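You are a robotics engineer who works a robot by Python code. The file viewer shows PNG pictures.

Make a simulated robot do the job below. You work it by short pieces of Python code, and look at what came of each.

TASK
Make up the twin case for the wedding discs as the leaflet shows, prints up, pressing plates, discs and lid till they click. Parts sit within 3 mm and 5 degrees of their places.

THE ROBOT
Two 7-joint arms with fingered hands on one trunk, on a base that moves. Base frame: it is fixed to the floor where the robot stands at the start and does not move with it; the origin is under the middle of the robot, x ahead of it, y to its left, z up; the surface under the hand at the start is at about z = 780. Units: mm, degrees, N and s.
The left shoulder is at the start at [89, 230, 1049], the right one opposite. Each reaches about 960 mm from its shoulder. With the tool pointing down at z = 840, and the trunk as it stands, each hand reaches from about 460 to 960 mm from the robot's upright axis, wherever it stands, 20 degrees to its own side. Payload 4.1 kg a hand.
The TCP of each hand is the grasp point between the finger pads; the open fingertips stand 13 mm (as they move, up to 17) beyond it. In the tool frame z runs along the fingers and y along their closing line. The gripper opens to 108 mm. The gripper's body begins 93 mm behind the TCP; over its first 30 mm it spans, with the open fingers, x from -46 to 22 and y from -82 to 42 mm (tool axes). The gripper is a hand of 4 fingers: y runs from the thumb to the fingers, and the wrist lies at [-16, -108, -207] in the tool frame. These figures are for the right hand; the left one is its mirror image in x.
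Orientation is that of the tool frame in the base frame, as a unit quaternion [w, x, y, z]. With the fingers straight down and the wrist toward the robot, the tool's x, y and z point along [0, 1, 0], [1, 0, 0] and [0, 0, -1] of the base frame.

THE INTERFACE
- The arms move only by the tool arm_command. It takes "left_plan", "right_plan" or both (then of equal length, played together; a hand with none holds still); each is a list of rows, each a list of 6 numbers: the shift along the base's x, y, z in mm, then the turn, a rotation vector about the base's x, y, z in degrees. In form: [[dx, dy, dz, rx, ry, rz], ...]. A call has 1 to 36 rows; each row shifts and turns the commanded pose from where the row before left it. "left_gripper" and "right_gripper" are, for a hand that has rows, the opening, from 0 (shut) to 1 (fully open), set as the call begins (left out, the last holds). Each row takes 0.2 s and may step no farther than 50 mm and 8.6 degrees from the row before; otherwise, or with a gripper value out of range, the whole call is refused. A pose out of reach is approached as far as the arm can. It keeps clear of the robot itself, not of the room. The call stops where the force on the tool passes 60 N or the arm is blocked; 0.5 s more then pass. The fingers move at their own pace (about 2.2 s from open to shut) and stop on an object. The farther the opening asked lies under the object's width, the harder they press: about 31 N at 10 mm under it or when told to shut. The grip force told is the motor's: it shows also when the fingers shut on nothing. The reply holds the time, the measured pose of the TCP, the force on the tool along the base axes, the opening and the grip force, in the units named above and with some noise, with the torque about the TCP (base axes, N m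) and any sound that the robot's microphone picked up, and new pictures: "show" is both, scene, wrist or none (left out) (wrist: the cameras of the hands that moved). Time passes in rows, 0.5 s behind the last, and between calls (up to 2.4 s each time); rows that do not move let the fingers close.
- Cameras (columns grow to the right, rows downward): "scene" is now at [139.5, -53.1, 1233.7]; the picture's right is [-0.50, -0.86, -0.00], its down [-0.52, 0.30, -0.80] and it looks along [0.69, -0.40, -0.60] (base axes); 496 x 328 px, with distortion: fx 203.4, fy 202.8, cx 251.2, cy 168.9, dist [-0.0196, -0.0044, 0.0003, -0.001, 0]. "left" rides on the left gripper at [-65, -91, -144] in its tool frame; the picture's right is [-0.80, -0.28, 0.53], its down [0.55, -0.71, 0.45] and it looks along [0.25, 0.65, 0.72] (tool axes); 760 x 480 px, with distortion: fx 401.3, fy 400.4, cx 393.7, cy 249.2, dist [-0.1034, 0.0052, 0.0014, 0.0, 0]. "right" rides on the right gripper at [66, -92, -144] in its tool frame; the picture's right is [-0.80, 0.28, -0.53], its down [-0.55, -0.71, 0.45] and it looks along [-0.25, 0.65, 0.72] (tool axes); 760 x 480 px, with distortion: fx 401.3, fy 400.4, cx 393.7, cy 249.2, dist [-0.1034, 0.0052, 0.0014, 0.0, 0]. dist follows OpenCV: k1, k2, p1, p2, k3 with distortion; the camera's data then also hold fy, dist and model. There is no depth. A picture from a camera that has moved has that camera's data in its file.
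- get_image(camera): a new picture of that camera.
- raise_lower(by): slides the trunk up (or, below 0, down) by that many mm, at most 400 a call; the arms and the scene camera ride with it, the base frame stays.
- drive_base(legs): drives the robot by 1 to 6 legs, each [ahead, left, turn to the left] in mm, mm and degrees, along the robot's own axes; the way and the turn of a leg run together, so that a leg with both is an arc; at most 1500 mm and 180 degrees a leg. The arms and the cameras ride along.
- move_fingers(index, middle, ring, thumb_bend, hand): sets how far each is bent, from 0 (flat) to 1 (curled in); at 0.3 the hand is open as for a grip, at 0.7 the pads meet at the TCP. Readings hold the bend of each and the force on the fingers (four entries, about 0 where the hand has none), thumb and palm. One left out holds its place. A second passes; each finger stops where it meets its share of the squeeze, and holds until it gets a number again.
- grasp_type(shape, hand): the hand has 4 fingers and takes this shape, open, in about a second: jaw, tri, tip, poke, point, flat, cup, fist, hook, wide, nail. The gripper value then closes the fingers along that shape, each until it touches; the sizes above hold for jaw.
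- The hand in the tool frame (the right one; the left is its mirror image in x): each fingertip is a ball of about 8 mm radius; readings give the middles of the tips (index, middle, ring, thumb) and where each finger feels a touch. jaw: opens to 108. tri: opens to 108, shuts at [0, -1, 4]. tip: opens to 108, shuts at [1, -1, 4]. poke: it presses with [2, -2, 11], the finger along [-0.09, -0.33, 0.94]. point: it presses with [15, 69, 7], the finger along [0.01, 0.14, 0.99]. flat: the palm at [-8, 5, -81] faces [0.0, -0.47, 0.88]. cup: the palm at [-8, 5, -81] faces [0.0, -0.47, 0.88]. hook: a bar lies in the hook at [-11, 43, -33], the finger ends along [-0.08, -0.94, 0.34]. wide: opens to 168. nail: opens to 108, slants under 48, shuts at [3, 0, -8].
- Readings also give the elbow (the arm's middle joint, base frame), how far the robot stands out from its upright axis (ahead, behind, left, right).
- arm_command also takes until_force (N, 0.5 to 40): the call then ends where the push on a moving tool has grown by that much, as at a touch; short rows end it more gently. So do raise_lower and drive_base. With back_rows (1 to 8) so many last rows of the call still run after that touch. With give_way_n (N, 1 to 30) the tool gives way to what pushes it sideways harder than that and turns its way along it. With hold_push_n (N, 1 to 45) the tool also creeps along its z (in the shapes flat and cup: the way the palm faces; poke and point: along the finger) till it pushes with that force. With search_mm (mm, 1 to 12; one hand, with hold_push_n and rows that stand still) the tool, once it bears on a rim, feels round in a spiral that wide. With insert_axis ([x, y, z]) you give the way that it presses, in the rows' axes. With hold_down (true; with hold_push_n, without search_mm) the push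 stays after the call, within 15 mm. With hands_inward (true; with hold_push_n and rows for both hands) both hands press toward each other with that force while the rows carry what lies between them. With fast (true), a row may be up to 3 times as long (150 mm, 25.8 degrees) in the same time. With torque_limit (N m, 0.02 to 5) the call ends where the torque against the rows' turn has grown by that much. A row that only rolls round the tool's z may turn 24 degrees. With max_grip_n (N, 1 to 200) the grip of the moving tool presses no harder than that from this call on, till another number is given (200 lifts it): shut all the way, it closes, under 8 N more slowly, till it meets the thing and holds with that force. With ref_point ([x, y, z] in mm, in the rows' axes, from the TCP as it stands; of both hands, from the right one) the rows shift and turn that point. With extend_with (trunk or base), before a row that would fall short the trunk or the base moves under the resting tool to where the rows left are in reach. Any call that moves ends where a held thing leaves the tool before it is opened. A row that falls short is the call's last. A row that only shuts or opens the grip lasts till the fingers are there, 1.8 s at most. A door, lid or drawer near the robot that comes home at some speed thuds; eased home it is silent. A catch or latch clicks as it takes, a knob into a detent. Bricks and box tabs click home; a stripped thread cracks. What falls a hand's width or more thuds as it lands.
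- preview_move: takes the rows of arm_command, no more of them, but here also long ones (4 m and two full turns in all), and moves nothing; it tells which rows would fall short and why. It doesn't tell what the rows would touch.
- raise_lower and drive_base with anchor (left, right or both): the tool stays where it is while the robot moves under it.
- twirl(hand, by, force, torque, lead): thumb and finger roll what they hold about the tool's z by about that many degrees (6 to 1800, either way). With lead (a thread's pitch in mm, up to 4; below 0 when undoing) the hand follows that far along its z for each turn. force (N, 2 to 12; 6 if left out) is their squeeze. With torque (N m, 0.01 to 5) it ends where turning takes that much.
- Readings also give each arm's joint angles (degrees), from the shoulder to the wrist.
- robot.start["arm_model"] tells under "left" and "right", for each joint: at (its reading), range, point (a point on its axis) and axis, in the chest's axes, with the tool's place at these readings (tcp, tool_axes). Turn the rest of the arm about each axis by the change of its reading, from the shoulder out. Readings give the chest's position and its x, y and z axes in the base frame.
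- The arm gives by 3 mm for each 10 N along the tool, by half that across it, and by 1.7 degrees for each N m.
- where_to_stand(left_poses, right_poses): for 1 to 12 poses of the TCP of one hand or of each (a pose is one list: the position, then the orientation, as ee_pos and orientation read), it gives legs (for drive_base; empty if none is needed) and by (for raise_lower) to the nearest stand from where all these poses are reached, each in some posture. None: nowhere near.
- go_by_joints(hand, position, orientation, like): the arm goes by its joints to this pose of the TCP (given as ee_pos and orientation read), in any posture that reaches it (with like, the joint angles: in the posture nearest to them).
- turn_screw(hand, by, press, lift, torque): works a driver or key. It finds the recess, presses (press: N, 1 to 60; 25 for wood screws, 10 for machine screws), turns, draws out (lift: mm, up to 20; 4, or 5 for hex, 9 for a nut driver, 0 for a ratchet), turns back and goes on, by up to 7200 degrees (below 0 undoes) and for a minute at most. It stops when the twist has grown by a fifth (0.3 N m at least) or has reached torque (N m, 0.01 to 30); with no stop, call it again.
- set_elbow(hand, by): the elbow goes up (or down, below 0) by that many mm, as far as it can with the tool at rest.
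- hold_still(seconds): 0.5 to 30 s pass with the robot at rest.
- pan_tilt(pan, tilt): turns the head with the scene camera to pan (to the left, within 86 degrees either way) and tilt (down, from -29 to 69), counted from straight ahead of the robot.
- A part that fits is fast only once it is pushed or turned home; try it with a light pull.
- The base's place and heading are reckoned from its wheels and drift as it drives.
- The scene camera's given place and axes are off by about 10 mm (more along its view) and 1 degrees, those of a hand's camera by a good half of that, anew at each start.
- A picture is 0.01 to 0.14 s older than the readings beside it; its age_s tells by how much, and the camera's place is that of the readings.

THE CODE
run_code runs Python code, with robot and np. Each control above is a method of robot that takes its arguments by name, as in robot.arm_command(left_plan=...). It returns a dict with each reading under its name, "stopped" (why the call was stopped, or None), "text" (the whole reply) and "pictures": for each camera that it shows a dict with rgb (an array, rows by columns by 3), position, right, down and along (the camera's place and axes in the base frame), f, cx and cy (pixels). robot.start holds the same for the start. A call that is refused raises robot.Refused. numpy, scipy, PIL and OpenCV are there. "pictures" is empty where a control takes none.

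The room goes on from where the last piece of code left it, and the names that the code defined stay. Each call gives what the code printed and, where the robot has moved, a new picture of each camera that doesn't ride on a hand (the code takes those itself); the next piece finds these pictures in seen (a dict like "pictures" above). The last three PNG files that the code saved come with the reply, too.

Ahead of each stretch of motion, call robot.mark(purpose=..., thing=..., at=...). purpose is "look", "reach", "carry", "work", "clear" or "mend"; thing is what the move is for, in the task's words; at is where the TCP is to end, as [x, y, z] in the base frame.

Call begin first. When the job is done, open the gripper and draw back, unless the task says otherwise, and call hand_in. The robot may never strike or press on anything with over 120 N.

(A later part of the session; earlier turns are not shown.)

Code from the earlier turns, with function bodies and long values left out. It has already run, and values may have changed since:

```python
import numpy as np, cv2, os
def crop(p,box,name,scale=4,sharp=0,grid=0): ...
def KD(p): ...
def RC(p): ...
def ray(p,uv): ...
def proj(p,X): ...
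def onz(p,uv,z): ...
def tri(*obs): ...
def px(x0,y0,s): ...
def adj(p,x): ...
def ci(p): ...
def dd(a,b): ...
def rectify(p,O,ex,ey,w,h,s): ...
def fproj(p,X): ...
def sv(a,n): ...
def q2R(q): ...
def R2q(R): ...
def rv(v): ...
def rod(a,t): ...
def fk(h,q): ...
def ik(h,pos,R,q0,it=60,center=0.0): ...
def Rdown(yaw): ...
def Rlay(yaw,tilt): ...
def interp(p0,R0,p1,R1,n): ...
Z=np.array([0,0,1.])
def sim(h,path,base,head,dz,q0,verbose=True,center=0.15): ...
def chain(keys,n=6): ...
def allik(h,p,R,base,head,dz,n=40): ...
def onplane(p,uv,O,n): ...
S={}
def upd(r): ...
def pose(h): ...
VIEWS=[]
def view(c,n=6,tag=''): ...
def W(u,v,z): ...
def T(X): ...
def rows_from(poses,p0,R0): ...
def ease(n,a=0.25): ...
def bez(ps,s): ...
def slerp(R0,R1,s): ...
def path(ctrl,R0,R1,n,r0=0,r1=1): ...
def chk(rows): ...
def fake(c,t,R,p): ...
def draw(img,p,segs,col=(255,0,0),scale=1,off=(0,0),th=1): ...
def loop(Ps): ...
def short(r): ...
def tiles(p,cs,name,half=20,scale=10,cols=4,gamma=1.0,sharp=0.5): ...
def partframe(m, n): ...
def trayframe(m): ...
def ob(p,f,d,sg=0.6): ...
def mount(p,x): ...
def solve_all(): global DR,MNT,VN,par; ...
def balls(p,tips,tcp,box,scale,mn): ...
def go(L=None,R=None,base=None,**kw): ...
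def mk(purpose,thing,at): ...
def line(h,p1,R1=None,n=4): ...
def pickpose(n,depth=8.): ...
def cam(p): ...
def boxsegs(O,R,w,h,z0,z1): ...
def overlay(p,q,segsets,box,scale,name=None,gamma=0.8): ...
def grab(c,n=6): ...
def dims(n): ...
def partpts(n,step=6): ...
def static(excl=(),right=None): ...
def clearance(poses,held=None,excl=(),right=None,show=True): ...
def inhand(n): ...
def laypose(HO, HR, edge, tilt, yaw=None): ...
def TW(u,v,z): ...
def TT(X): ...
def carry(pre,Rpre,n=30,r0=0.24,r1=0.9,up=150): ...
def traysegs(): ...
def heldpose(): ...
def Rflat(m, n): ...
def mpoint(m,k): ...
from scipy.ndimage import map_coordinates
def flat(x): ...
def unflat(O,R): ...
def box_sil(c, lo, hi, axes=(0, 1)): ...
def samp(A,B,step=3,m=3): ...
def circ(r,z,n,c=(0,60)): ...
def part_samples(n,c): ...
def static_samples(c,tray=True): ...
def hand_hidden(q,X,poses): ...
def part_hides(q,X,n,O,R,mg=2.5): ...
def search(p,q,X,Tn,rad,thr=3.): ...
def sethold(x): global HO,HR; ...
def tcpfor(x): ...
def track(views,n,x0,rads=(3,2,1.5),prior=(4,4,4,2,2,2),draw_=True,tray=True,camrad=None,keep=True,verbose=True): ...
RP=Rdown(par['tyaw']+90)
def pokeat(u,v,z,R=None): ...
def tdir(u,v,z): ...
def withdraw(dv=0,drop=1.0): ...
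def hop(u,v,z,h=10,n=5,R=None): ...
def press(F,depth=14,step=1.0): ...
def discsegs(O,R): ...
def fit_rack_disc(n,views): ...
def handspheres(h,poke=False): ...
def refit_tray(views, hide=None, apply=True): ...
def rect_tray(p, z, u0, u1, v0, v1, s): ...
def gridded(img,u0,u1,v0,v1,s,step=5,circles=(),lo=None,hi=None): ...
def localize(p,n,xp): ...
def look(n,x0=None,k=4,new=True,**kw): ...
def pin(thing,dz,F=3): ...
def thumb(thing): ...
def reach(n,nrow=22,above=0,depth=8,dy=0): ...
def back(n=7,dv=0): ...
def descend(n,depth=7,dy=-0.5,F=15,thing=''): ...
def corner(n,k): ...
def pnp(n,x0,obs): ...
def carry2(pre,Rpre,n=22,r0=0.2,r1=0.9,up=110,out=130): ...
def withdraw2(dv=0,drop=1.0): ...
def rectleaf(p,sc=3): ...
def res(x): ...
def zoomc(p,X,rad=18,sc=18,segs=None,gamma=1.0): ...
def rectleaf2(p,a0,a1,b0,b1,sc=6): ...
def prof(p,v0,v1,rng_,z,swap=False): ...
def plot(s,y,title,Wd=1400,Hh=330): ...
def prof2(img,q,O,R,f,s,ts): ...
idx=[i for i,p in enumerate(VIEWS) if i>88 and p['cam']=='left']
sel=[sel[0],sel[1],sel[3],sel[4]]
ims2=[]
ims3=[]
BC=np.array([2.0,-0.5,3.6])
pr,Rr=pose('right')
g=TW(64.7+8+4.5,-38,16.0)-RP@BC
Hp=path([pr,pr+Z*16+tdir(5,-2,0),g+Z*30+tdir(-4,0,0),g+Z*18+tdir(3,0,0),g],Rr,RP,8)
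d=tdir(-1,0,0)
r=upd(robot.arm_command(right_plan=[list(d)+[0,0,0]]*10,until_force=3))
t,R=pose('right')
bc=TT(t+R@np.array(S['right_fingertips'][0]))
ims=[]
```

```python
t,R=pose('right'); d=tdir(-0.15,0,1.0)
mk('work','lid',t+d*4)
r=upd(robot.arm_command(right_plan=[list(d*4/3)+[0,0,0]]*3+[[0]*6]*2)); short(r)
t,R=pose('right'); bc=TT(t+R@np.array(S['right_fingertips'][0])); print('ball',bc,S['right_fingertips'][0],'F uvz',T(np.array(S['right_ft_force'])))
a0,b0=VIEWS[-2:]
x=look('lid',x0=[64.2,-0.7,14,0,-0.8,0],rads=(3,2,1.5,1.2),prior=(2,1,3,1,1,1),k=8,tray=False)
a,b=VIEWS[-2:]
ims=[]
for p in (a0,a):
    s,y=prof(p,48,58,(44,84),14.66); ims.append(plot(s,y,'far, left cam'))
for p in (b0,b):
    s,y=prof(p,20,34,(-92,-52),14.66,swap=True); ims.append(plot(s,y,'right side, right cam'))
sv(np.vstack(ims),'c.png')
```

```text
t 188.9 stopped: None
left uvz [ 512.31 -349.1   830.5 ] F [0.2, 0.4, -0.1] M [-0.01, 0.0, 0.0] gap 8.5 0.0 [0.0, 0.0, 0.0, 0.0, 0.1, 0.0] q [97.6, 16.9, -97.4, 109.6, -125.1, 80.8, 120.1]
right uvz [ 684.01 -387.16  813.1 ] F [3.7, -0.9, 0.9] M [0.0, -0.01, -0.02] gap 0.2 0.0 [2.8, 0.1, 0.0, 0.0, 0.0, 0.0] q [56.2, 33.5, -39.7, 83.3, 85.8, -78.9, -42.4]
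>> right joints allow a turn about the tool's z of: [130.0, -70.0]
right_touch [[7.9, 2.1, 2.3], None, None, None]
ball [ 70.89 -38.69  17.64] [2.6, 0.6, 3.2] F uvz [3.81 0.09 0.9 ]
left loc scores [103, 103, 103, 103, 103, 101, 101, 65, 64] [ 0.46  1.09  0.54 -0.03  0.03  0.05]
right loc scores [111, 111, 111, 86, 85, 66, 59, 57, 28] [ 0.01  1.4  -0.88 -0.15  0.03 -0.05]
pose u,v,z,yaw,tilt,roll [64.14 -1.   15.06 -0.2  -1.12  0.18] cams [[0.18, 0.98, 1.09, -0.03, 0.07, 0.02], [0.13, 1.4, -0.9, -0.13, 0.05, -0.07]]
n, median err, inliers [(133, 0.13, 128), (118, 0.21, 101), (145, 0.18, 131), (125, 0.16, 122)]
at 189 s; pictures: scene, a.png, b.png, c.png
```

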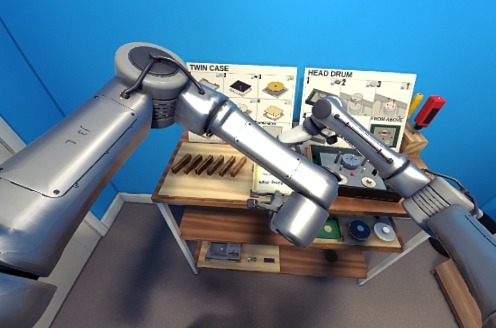

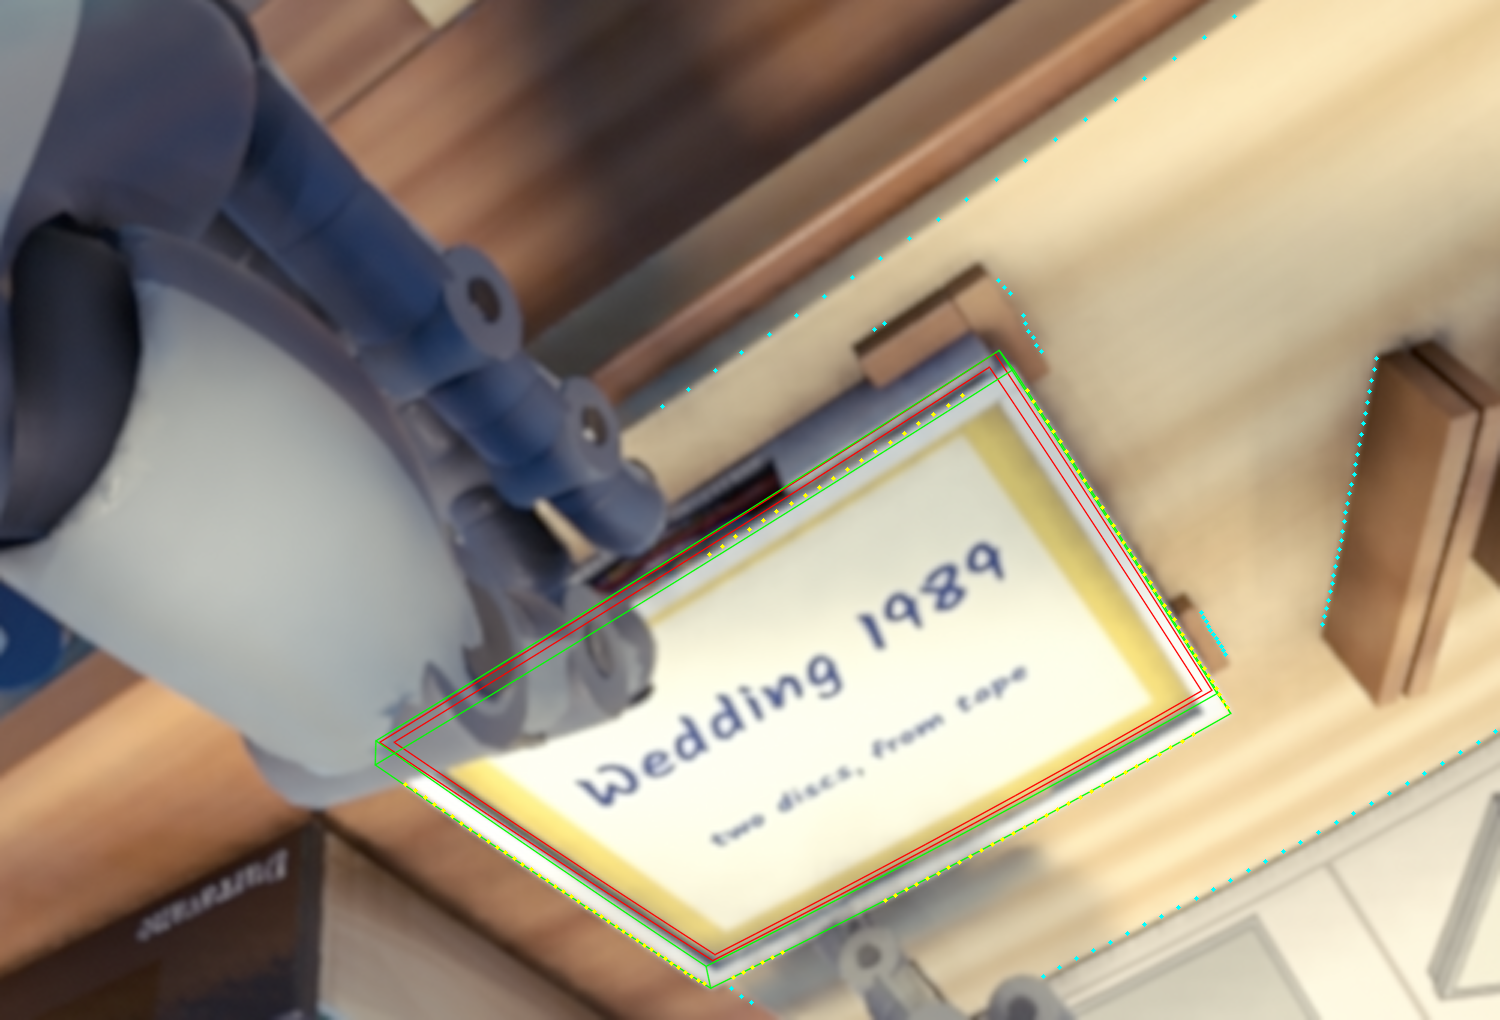

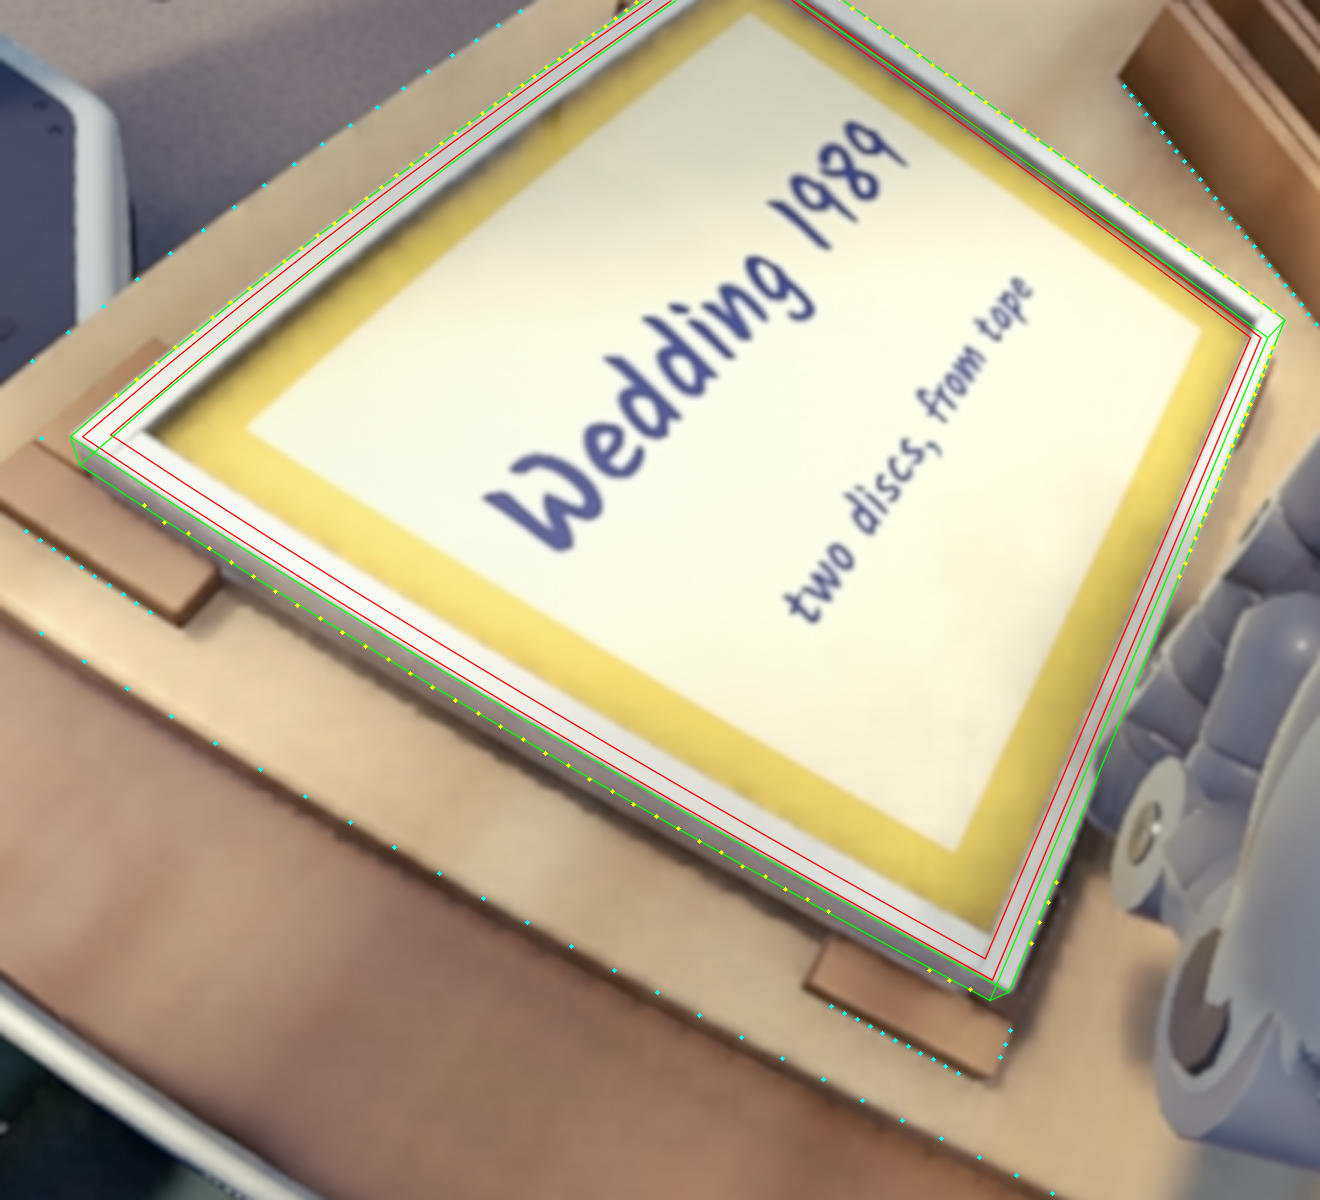

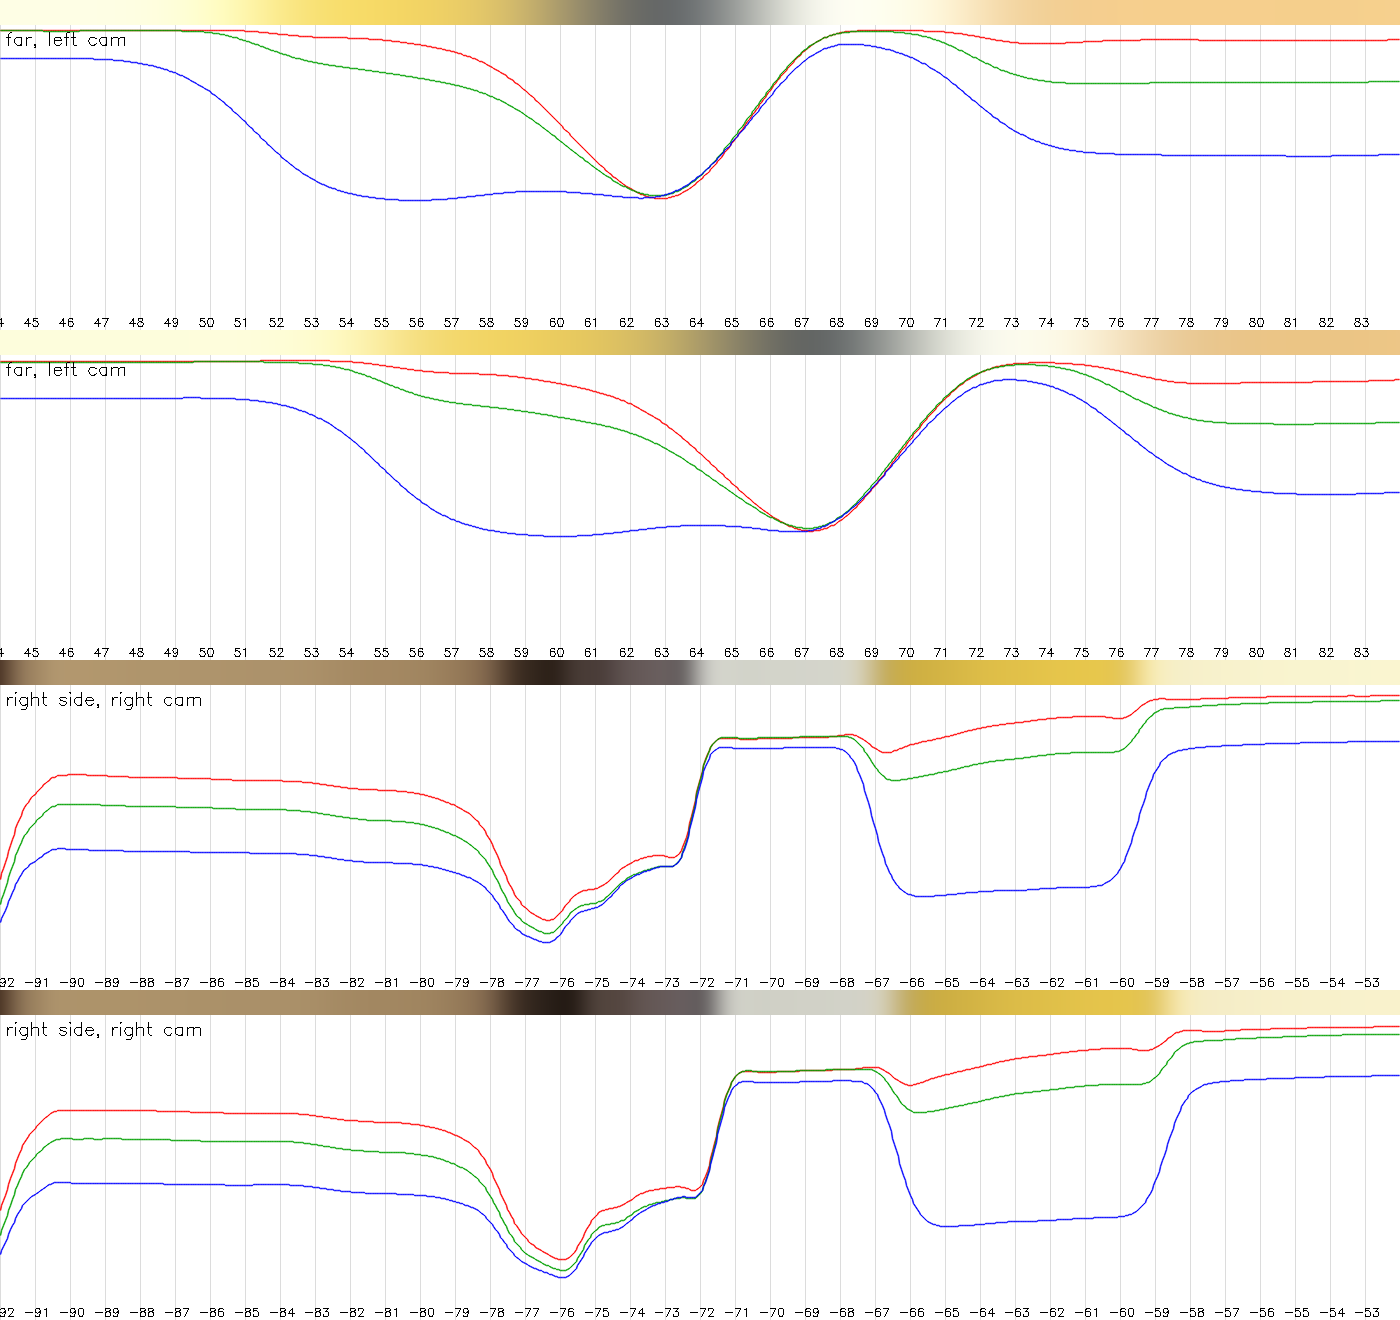

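```python
t,R=pose('right')
offs=[(0.3,-1.6),(0.8,-3.2),(2.5,-3.8),(6,-3.2)]
Hp=[(t+tdir(u,0,z),R) for u,z in offs]
mk('work','lid',Hp[-1][0])
r=go(R=Hp)
x=look('lid',x0=[64.3,-0.7,12.3,0,0,0],rads=(2.5,1.5,1.2),prior=(2,1,2,1,1,1),k=8,draw_=False)
sv(np.vstack([np.hstack([rectleaf2(VIEWS[k],0,290,0,100,2.5) for k in ks]) for ks in [(24,35),(83,85),(53,38),(73,25)]]),'a.png')
```

```text
t 190.2 stopped: None
left uvz [ 512.21 -349.13  830.5 ] F [0.4, -1.0, -1.3] M [0.01, 0.02, 0.03] gap 8.5 0.0 [0.1, 0.0, 0.0, 0.0, 0.0, 0.1] q [97.6, 16.9, -97.4, 109.6, -125.1, 80.8, 120.1]
right uvz [ 688.16 -385.63  810.8 ] F [0.2, -0.7, 0.3] M [-0.03, -0.01, 0.01] gap 0.2 0.1 [0.1, 0.0, 0.0, 0.0, 0.0, 0.0] q [56.8, 32.7, -39.8, 81.3, 85.9, -78.8, -43.6]
>> right joints allow a turn about the tool's z of: [130.0, -60.0]
left loc scores [103, 103, 103, 103, 103, 100, 100, 64, 63] [ 0.45  1.22  0.6  -0.03  0.03  0.04]
right loc scores [101, 101, 92, 78, 74, 66, 55, 55, 54] [-0.19  0.85  0.06 -0.09  0.06 -0.05]
pose u,v,z,yaw,tilt,roll [64.42 -0.95 12.4  -0.15  0.14  0.14] cams [[0.23, 1.14, 1.21, -0.05, 0.09, 0.02], [0.04, 0.84, 0.11, -0.07, 0.11, -0.08]]
n, median err, inliers [(134, 0.12, 133), (129, 0.18, 114), (154, 0.16, 137), (134, 0.18, 130)]
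at 190 s; pictures: scene, a.png
```

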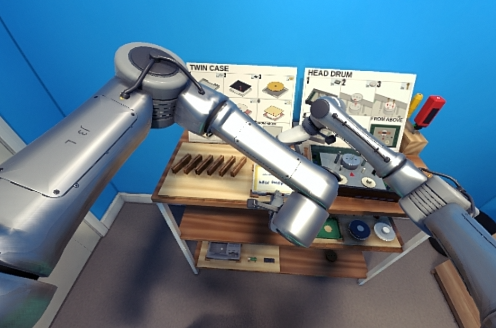

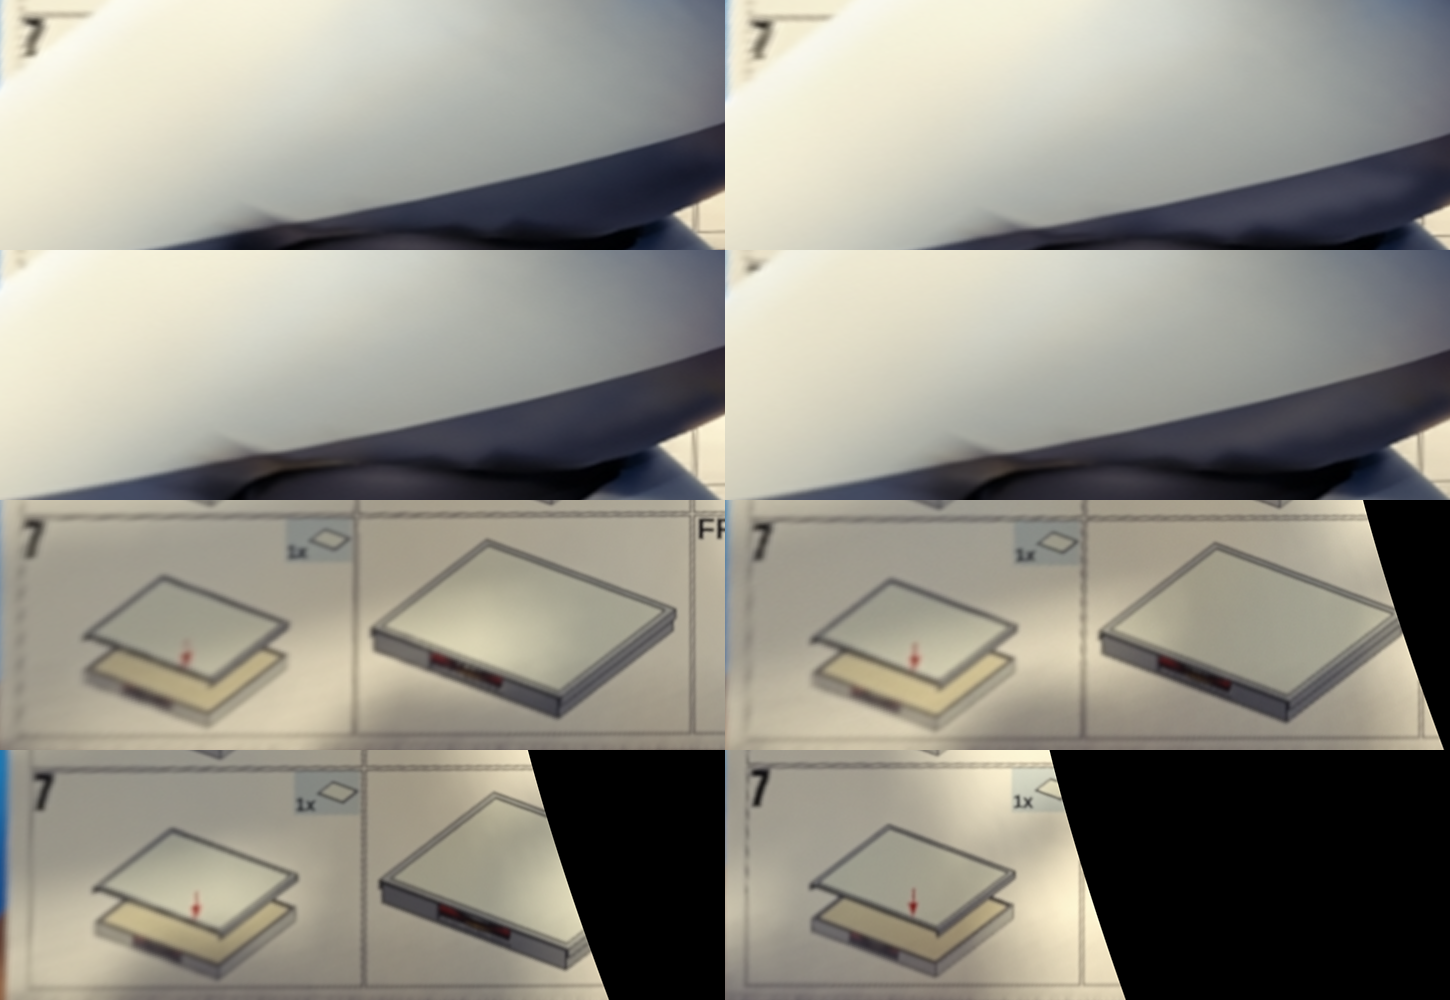

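```python
A=rectleaf2(VIEWS[53],140,290,0,100,10).astype(np.float32); B=rectleaf2(VIEWS[25],20,140,0,80,10).astype(np.float32)
sv(np.clip((A-40)*1.6,0,255).astype(np.uint8),'a.png'); sv(np.clip((B-40)*1.4,0,255).astype(np.uint8),'b.png')
def vprof(I,p0,slope,x0,x1,r0,r1):
    s=np.arange(r0,r1,0.05); xs=np.linspace(x0,x1,40); S_,X_=np.meshgrid(s,xs); Y=p0[1]+(X_-p0[0])*slope+S_*10
    return s,np.stack([map_coordinates(I[...,c],[Y.ravel(),X_.ravel()],order=1,mode='nearest') for c in range(3)],-1).reshape(S_.shape+(3,)).mean(0)
ims=[plot(*vprof(A,(840,790),0.37,650,790,-8,14),'closed, near wall right'),plot(*vprof(A,(840,790),0.37,140,290,-8,14),'closed, near wall left'),plot(*vprof(A,(840,790),-0.771,900,1200,-8,14),'closed, short side')]
sv(np.vstack(ims),'c.png')
```

```text
at 190 s; pictures: a.png, b.png, c.png
```

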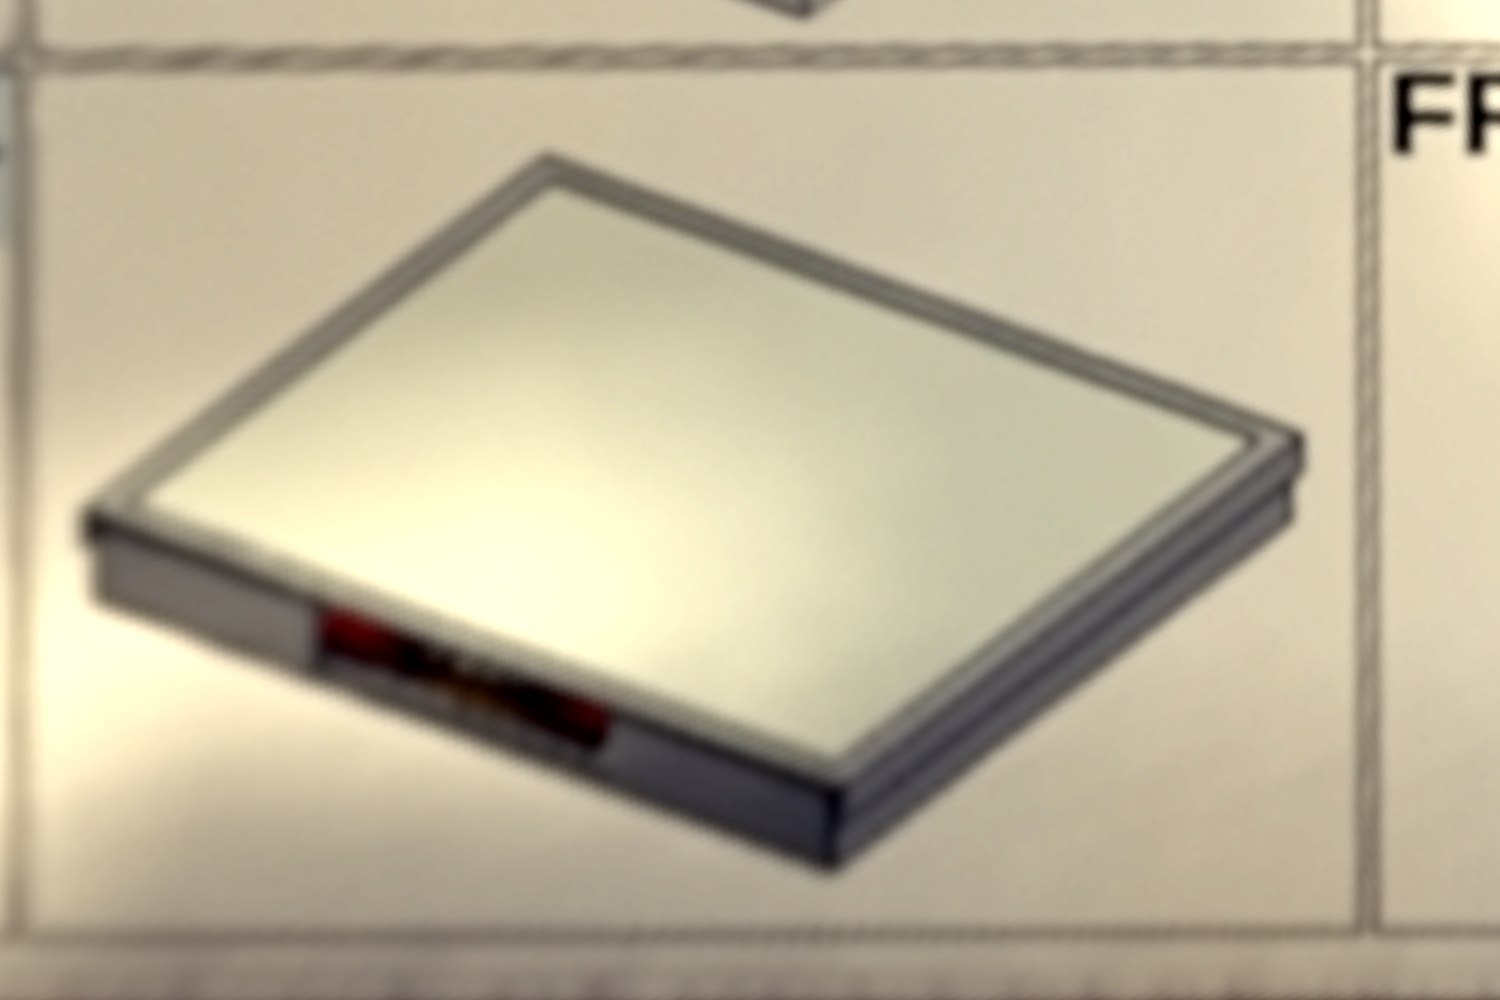

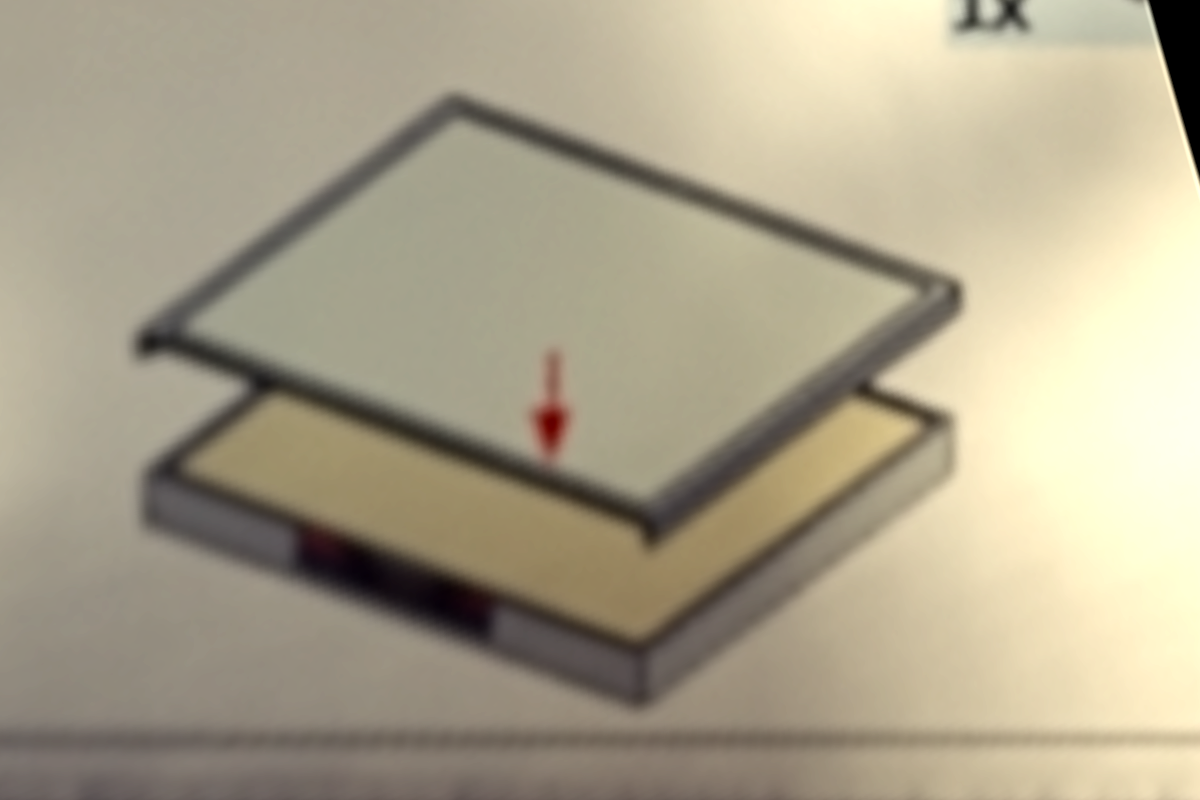

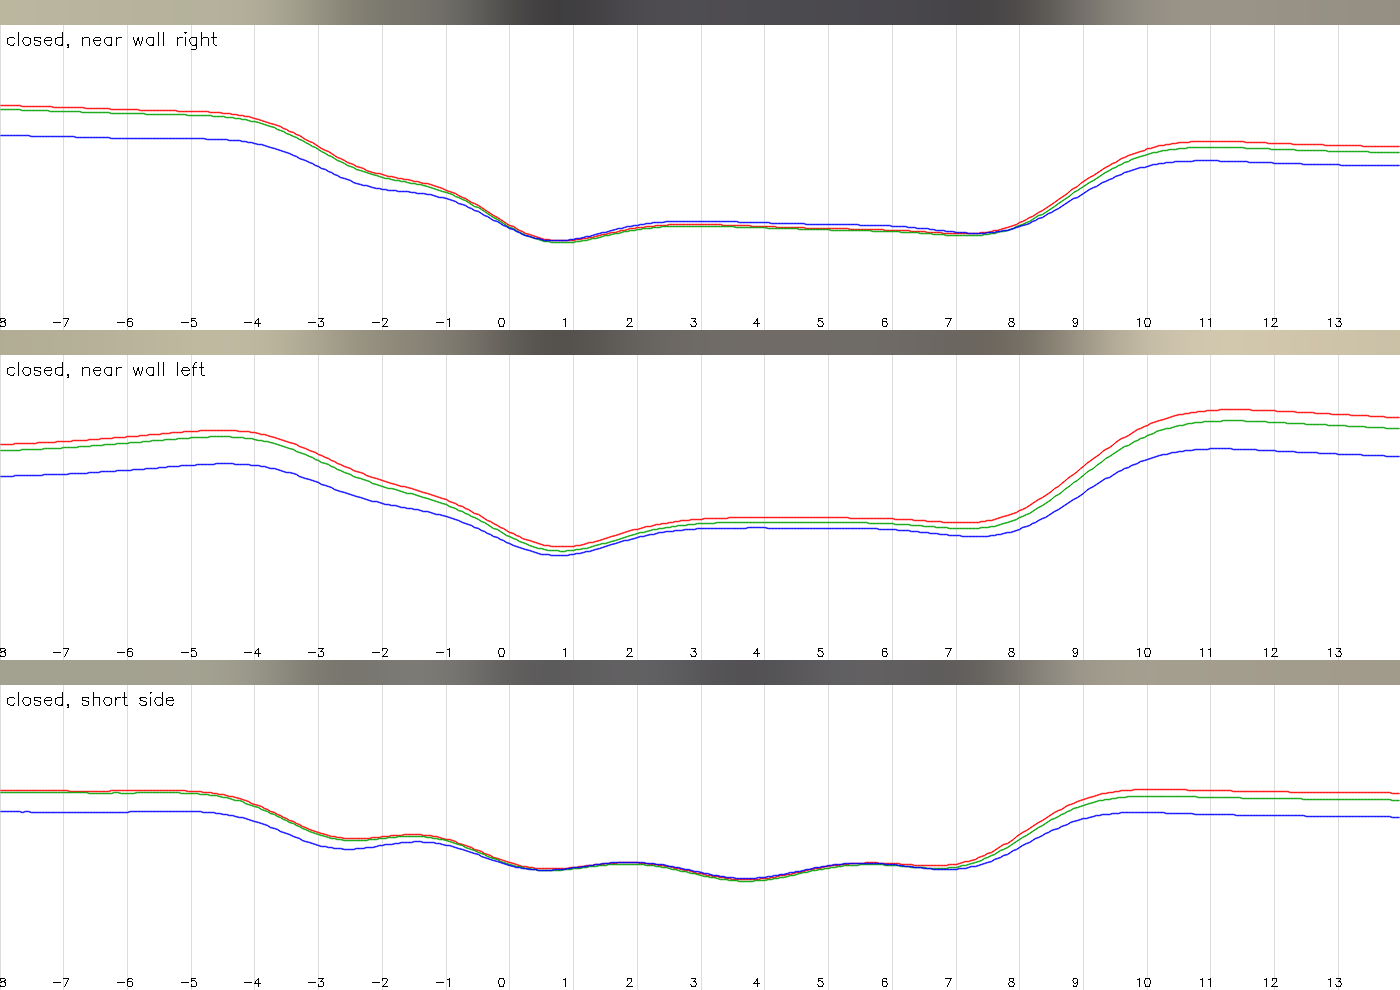

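```python
ims=[plot(*vprof(B,(642,650),0.37,515,610,-8,12),'tray, near wall right'),plot(*vprof(B,(642,650),0.37,195,275,-8,12),'tray, near wall left'),plot(*vprof(B,(642,650),-0.76,700,820,-8,12),'tray, short side'),
     plot(*vprof(B,(455,100),0.37,520,880,-8,12),'lid far band')]
sv(np.vstack(ims),'a.png')
ims=[plot(*vprof(A,(548,155),0.367,620,1200,-8,12),'closed far band'),plot(*vprof(A,(548,155),-0.775,200,500,-8,12),'closed left band'),plot(*vprof(B,(655,522),0.37,300,500,-8,12),'lid near band'),plot(*vprof(B,(655,522),-0.76,680,820,-8,12),'lid short side')]
sv(np.vstack(ims),'b.png')
a,b=VIEWS[-2:]
sv(np.hstack([zoomc(a,TW(-63,68,14),14,26,gamma=0.7),zoomc(VIEWS[110],TW(-63,-69,14),14,26,gamma=0.7)]),'c.png')
```

```text
at 190 s; pictures: a.png, b.png, c.png
```

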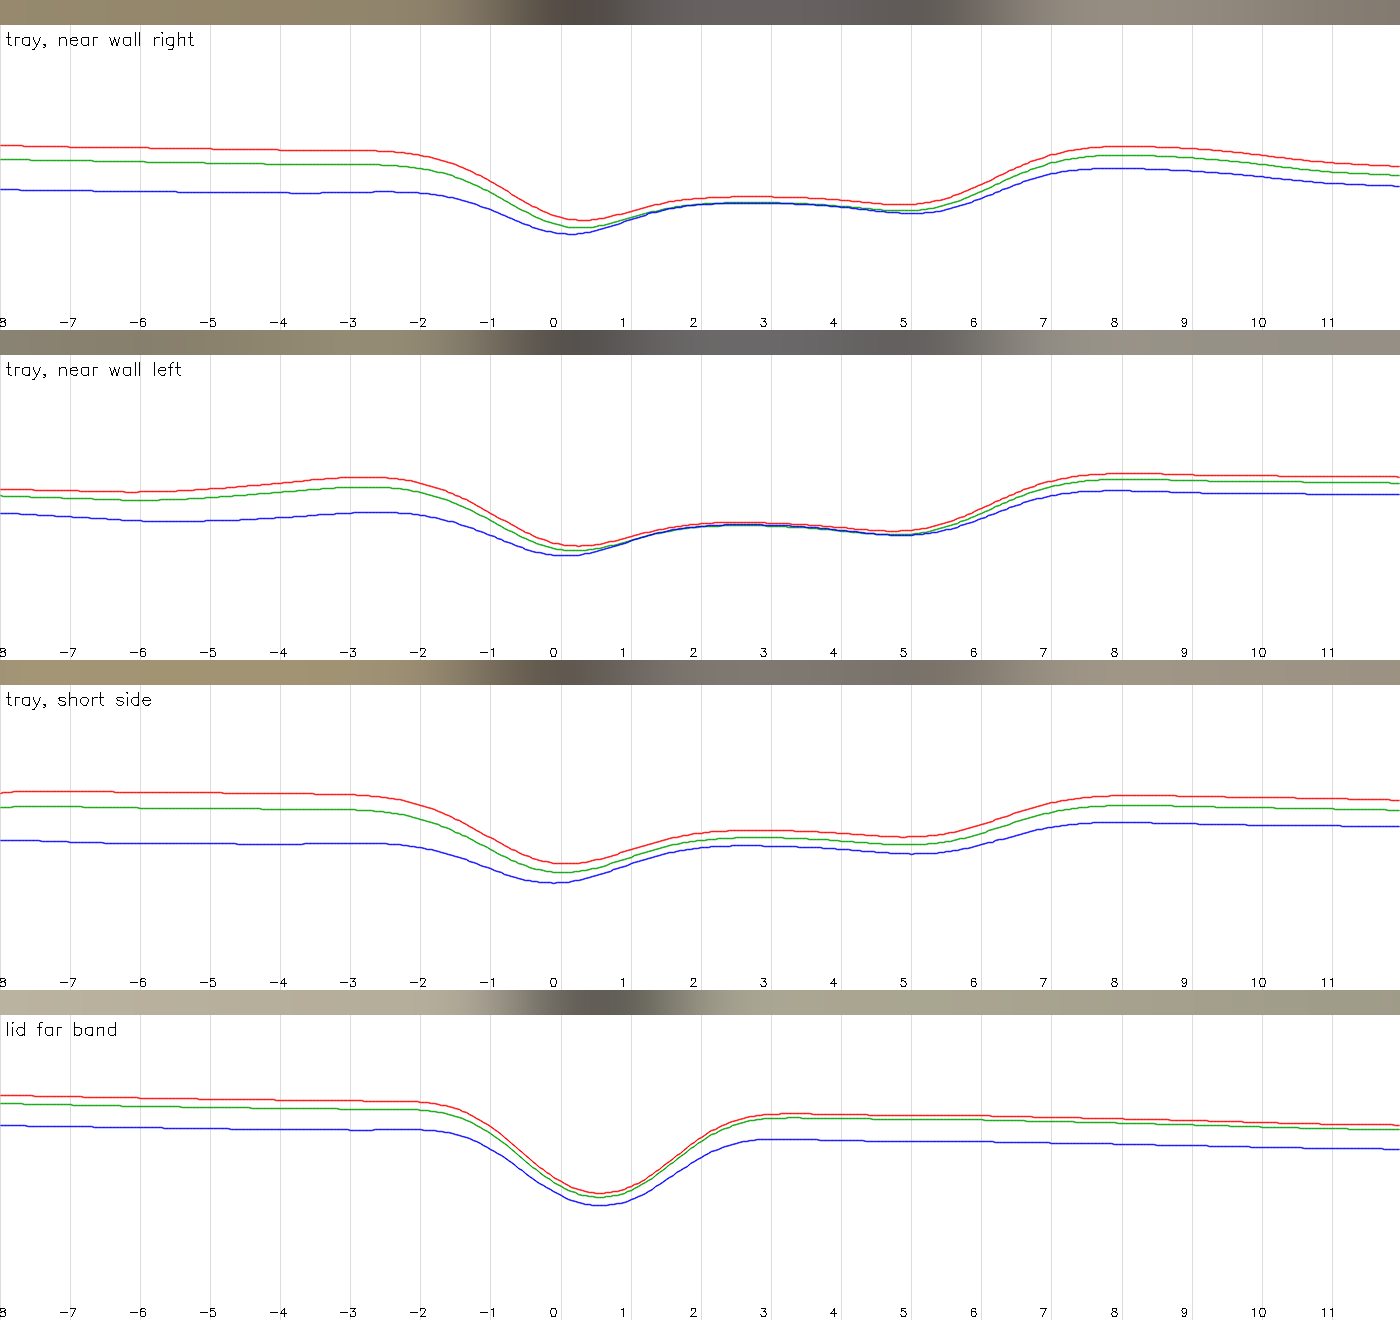

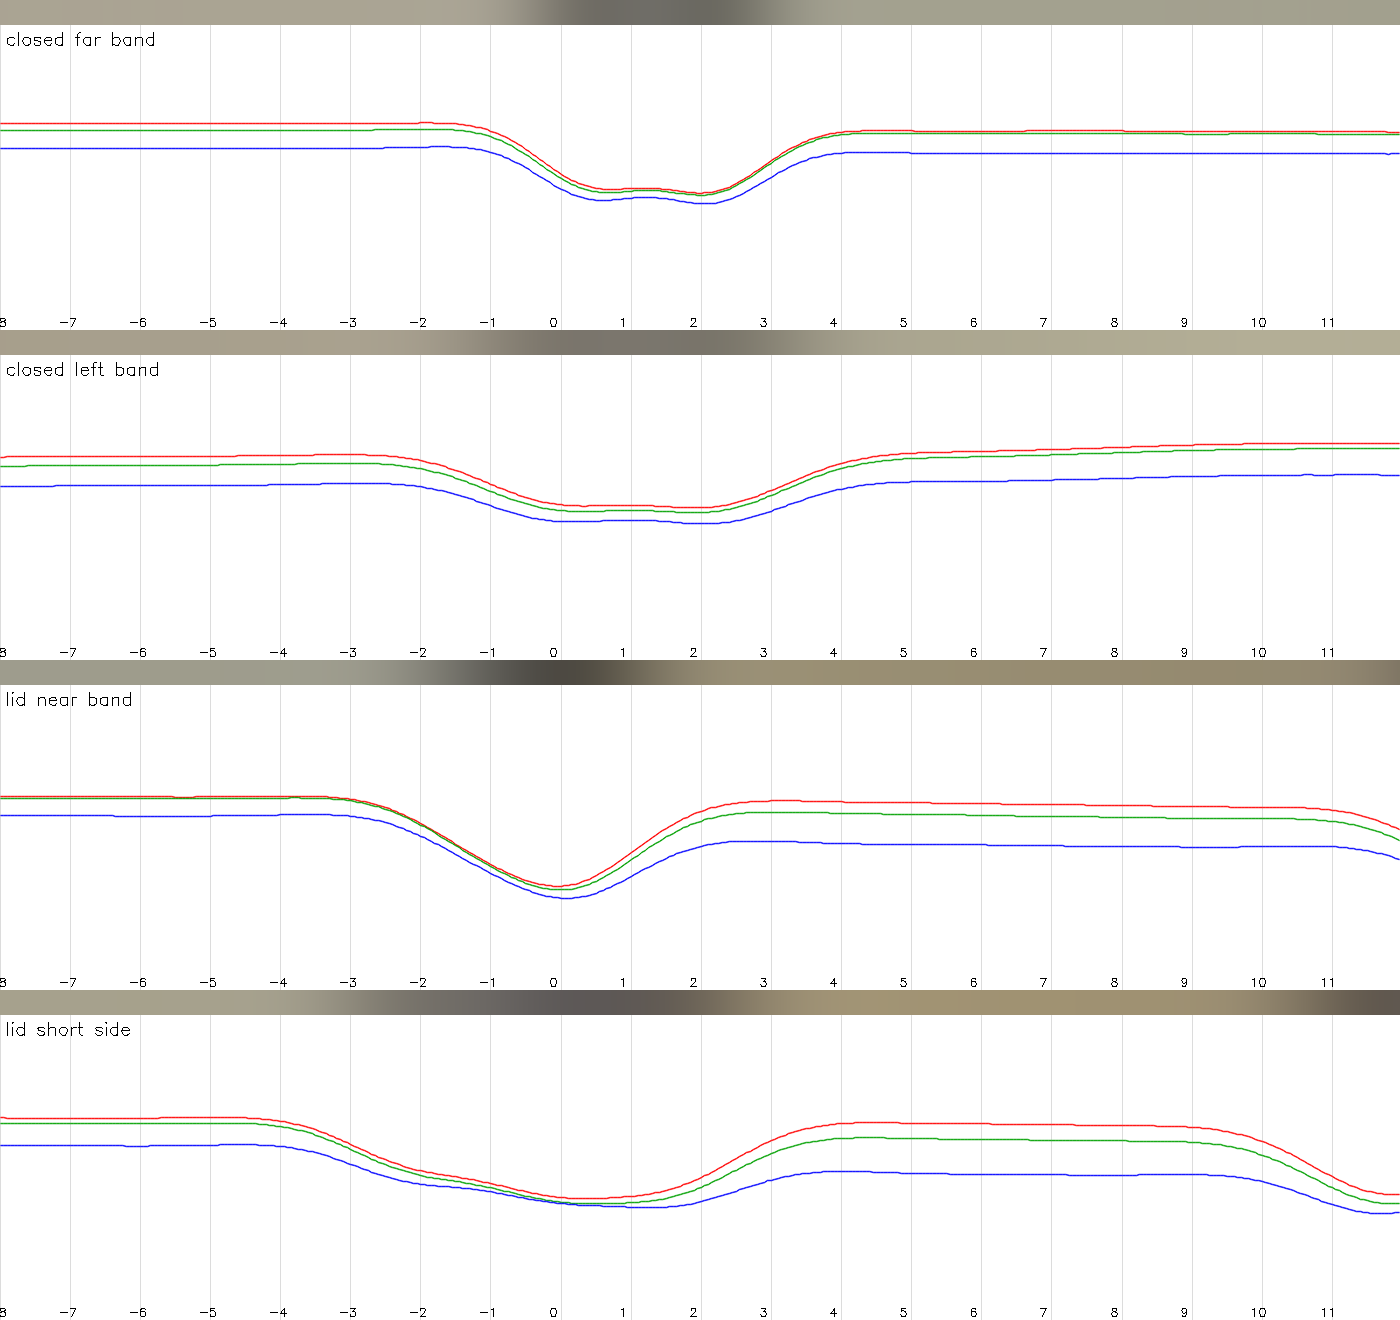

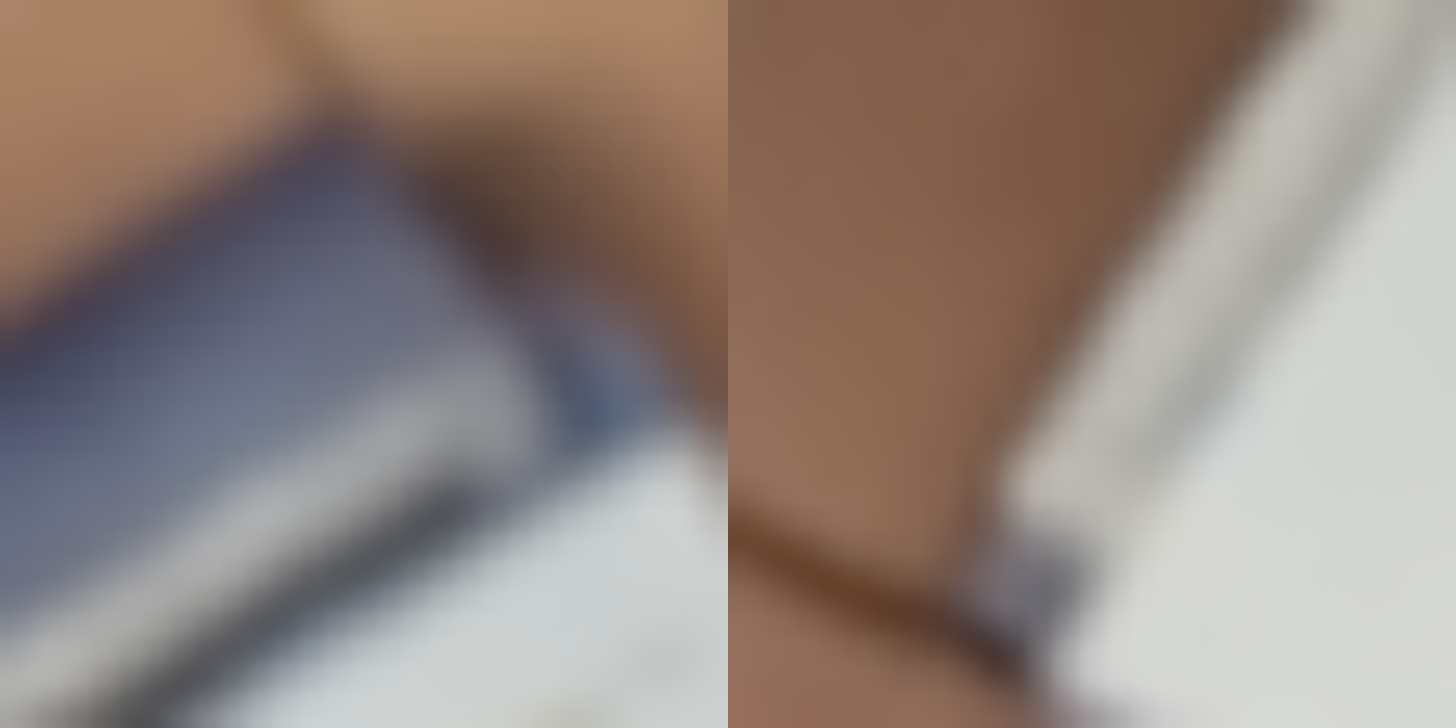

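```python
pr,Rr=pose('right'); g,_=pokeat(0,0,18+4)
Hp=path([pr,pr+Z*22+tdir(4,0,0),pr+Z*32+tdir(-12,6,0),g+Z*14,g],Rr,RP,8)
print([TT(p+RP@BC).round(1).tolist() for p,_ in Hp])
mk('reach','lid',g)
r=go(R=Hp)
z0=TT(pose('right')[0])[2]; print('tcp z',z0)
dz=z0-29.7+19
mk('work','lid',pokeat(0,0,14)[0])
r=upd(robot.arm_command(right_plan=[[0,0,-dz/12,0,0,0]]*12+[[0]*6]*2,until_force=38)); short(r)
a0=VIEWS[-2]
x=look('lid',x0=[64.3,-0.7,11.6,0,0,0],rads=(2.5,1.5,1.2),prior=(2,1,2,1,1,1),k=8)
a,b=VIEWS[-2:]
ims=[]
for p in (a0,a):
    s,y=prof(p,42,60,(-72,-44),14.66); ims.append(plot(s,y,'near, left cam'))
for p in (a0,a):
    s,y=prof(p,48,58,(44,84),14.66); ims.append(plot(s,y,'far, left cam'))
sv(np.vstack(ims),'c.png')
```

```text
[[76.2, -38.1, 20.1], [73.6, -36.5, 29.4], [64.3, -31.9, 36.7], [48.9, -24.7, 40.7], [30.3, -15.8, 41.3], [12.6, -7.4, 38.5], [2.8, -2.6, 33.4], [1.5, -2.0, 30.2]]
t 192.2 stopped: None
left uvz [ 512.31 -349.1   830.5 ] F [-0.2, 0.1, 0.2] M [0.0, 0.0, 0.01] gap 8.5 0.1 [0.1, 0.0, 0.2, 0.0, 0.1, 0.0] q [97.6, 16.9, -97.4, 109.5, -125.1, 80.7, 120.0]
right uvz [ 614.18 -348.31  826.2 ] F [0.4, -0.7, 0.3] M [0.02, 0.01, 0.04] gap 0.2 0.0 [0.1, 0.0, 0.0, 0.0, 0.1, 0.0] q [52.0, 35.1, -40.7, 100.8, 81.6, -78.2, -28.6]
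>> right joints allow a turn about the tool's z of: [60.0, -160.0]
tcp z 33.939584792497385
t 195.5 stopped: None
left uvz [ 509.81 -349.04  829.5 ] F [0.7, -0.4, -0.3] M [0.01, -0.01, -0.01] gap 8.5 0.1 [0.1, 0.0, 0.0, 0.0, 0.1, 0.0] q [97.5, 16.9, -97.5, 109.3, -125.1, 80.5, 119.8]
right uvz [ 614.73 -348.06  819.9 ] F [-0.2, 1.4, 32.2] M [0.07, 0.16, -0.02] gap 0.2 0.1 [33.1, 0.0, 0.1, 0.0, 0.0, 0.0] q [51.5, 34.5, -40.9, 99.6, 81.2, -77.3, -29.9]
>> right joints allow a turn about the tool's z of: [70.0, -150.0]
right_touch [[5.6, 0.0, 10.3], None, None, None]
left loc scores [98, 98, 98, 98, 98, 98, 98, 61, 61] [0.72 1.77 0.16 0.05 0.05 0.04]
right loc scores [80, 74, 71, 71, 71, 69, 26, 23, 17] [ 0.67  2.34  0.31  0.03  0.01 -0.07]
pose u,v,z,yaw,tilt,roll [64.42 -0.87 12.27 -0.2   0.12  0.23] cams [[0.61, 1.87, 0.42, 0.04, 0.08, 0.02], [0.89, 2.27, 0.56, 0.06, 0.06, -0.08]]
n, median err, inliers [(118, 0.11, 113), (118, 0.13, 116), (67, 0.17, 63), (101, 0.16, 83)]
at 195 s; pictures: scene, a.png, b.png, c.png
```

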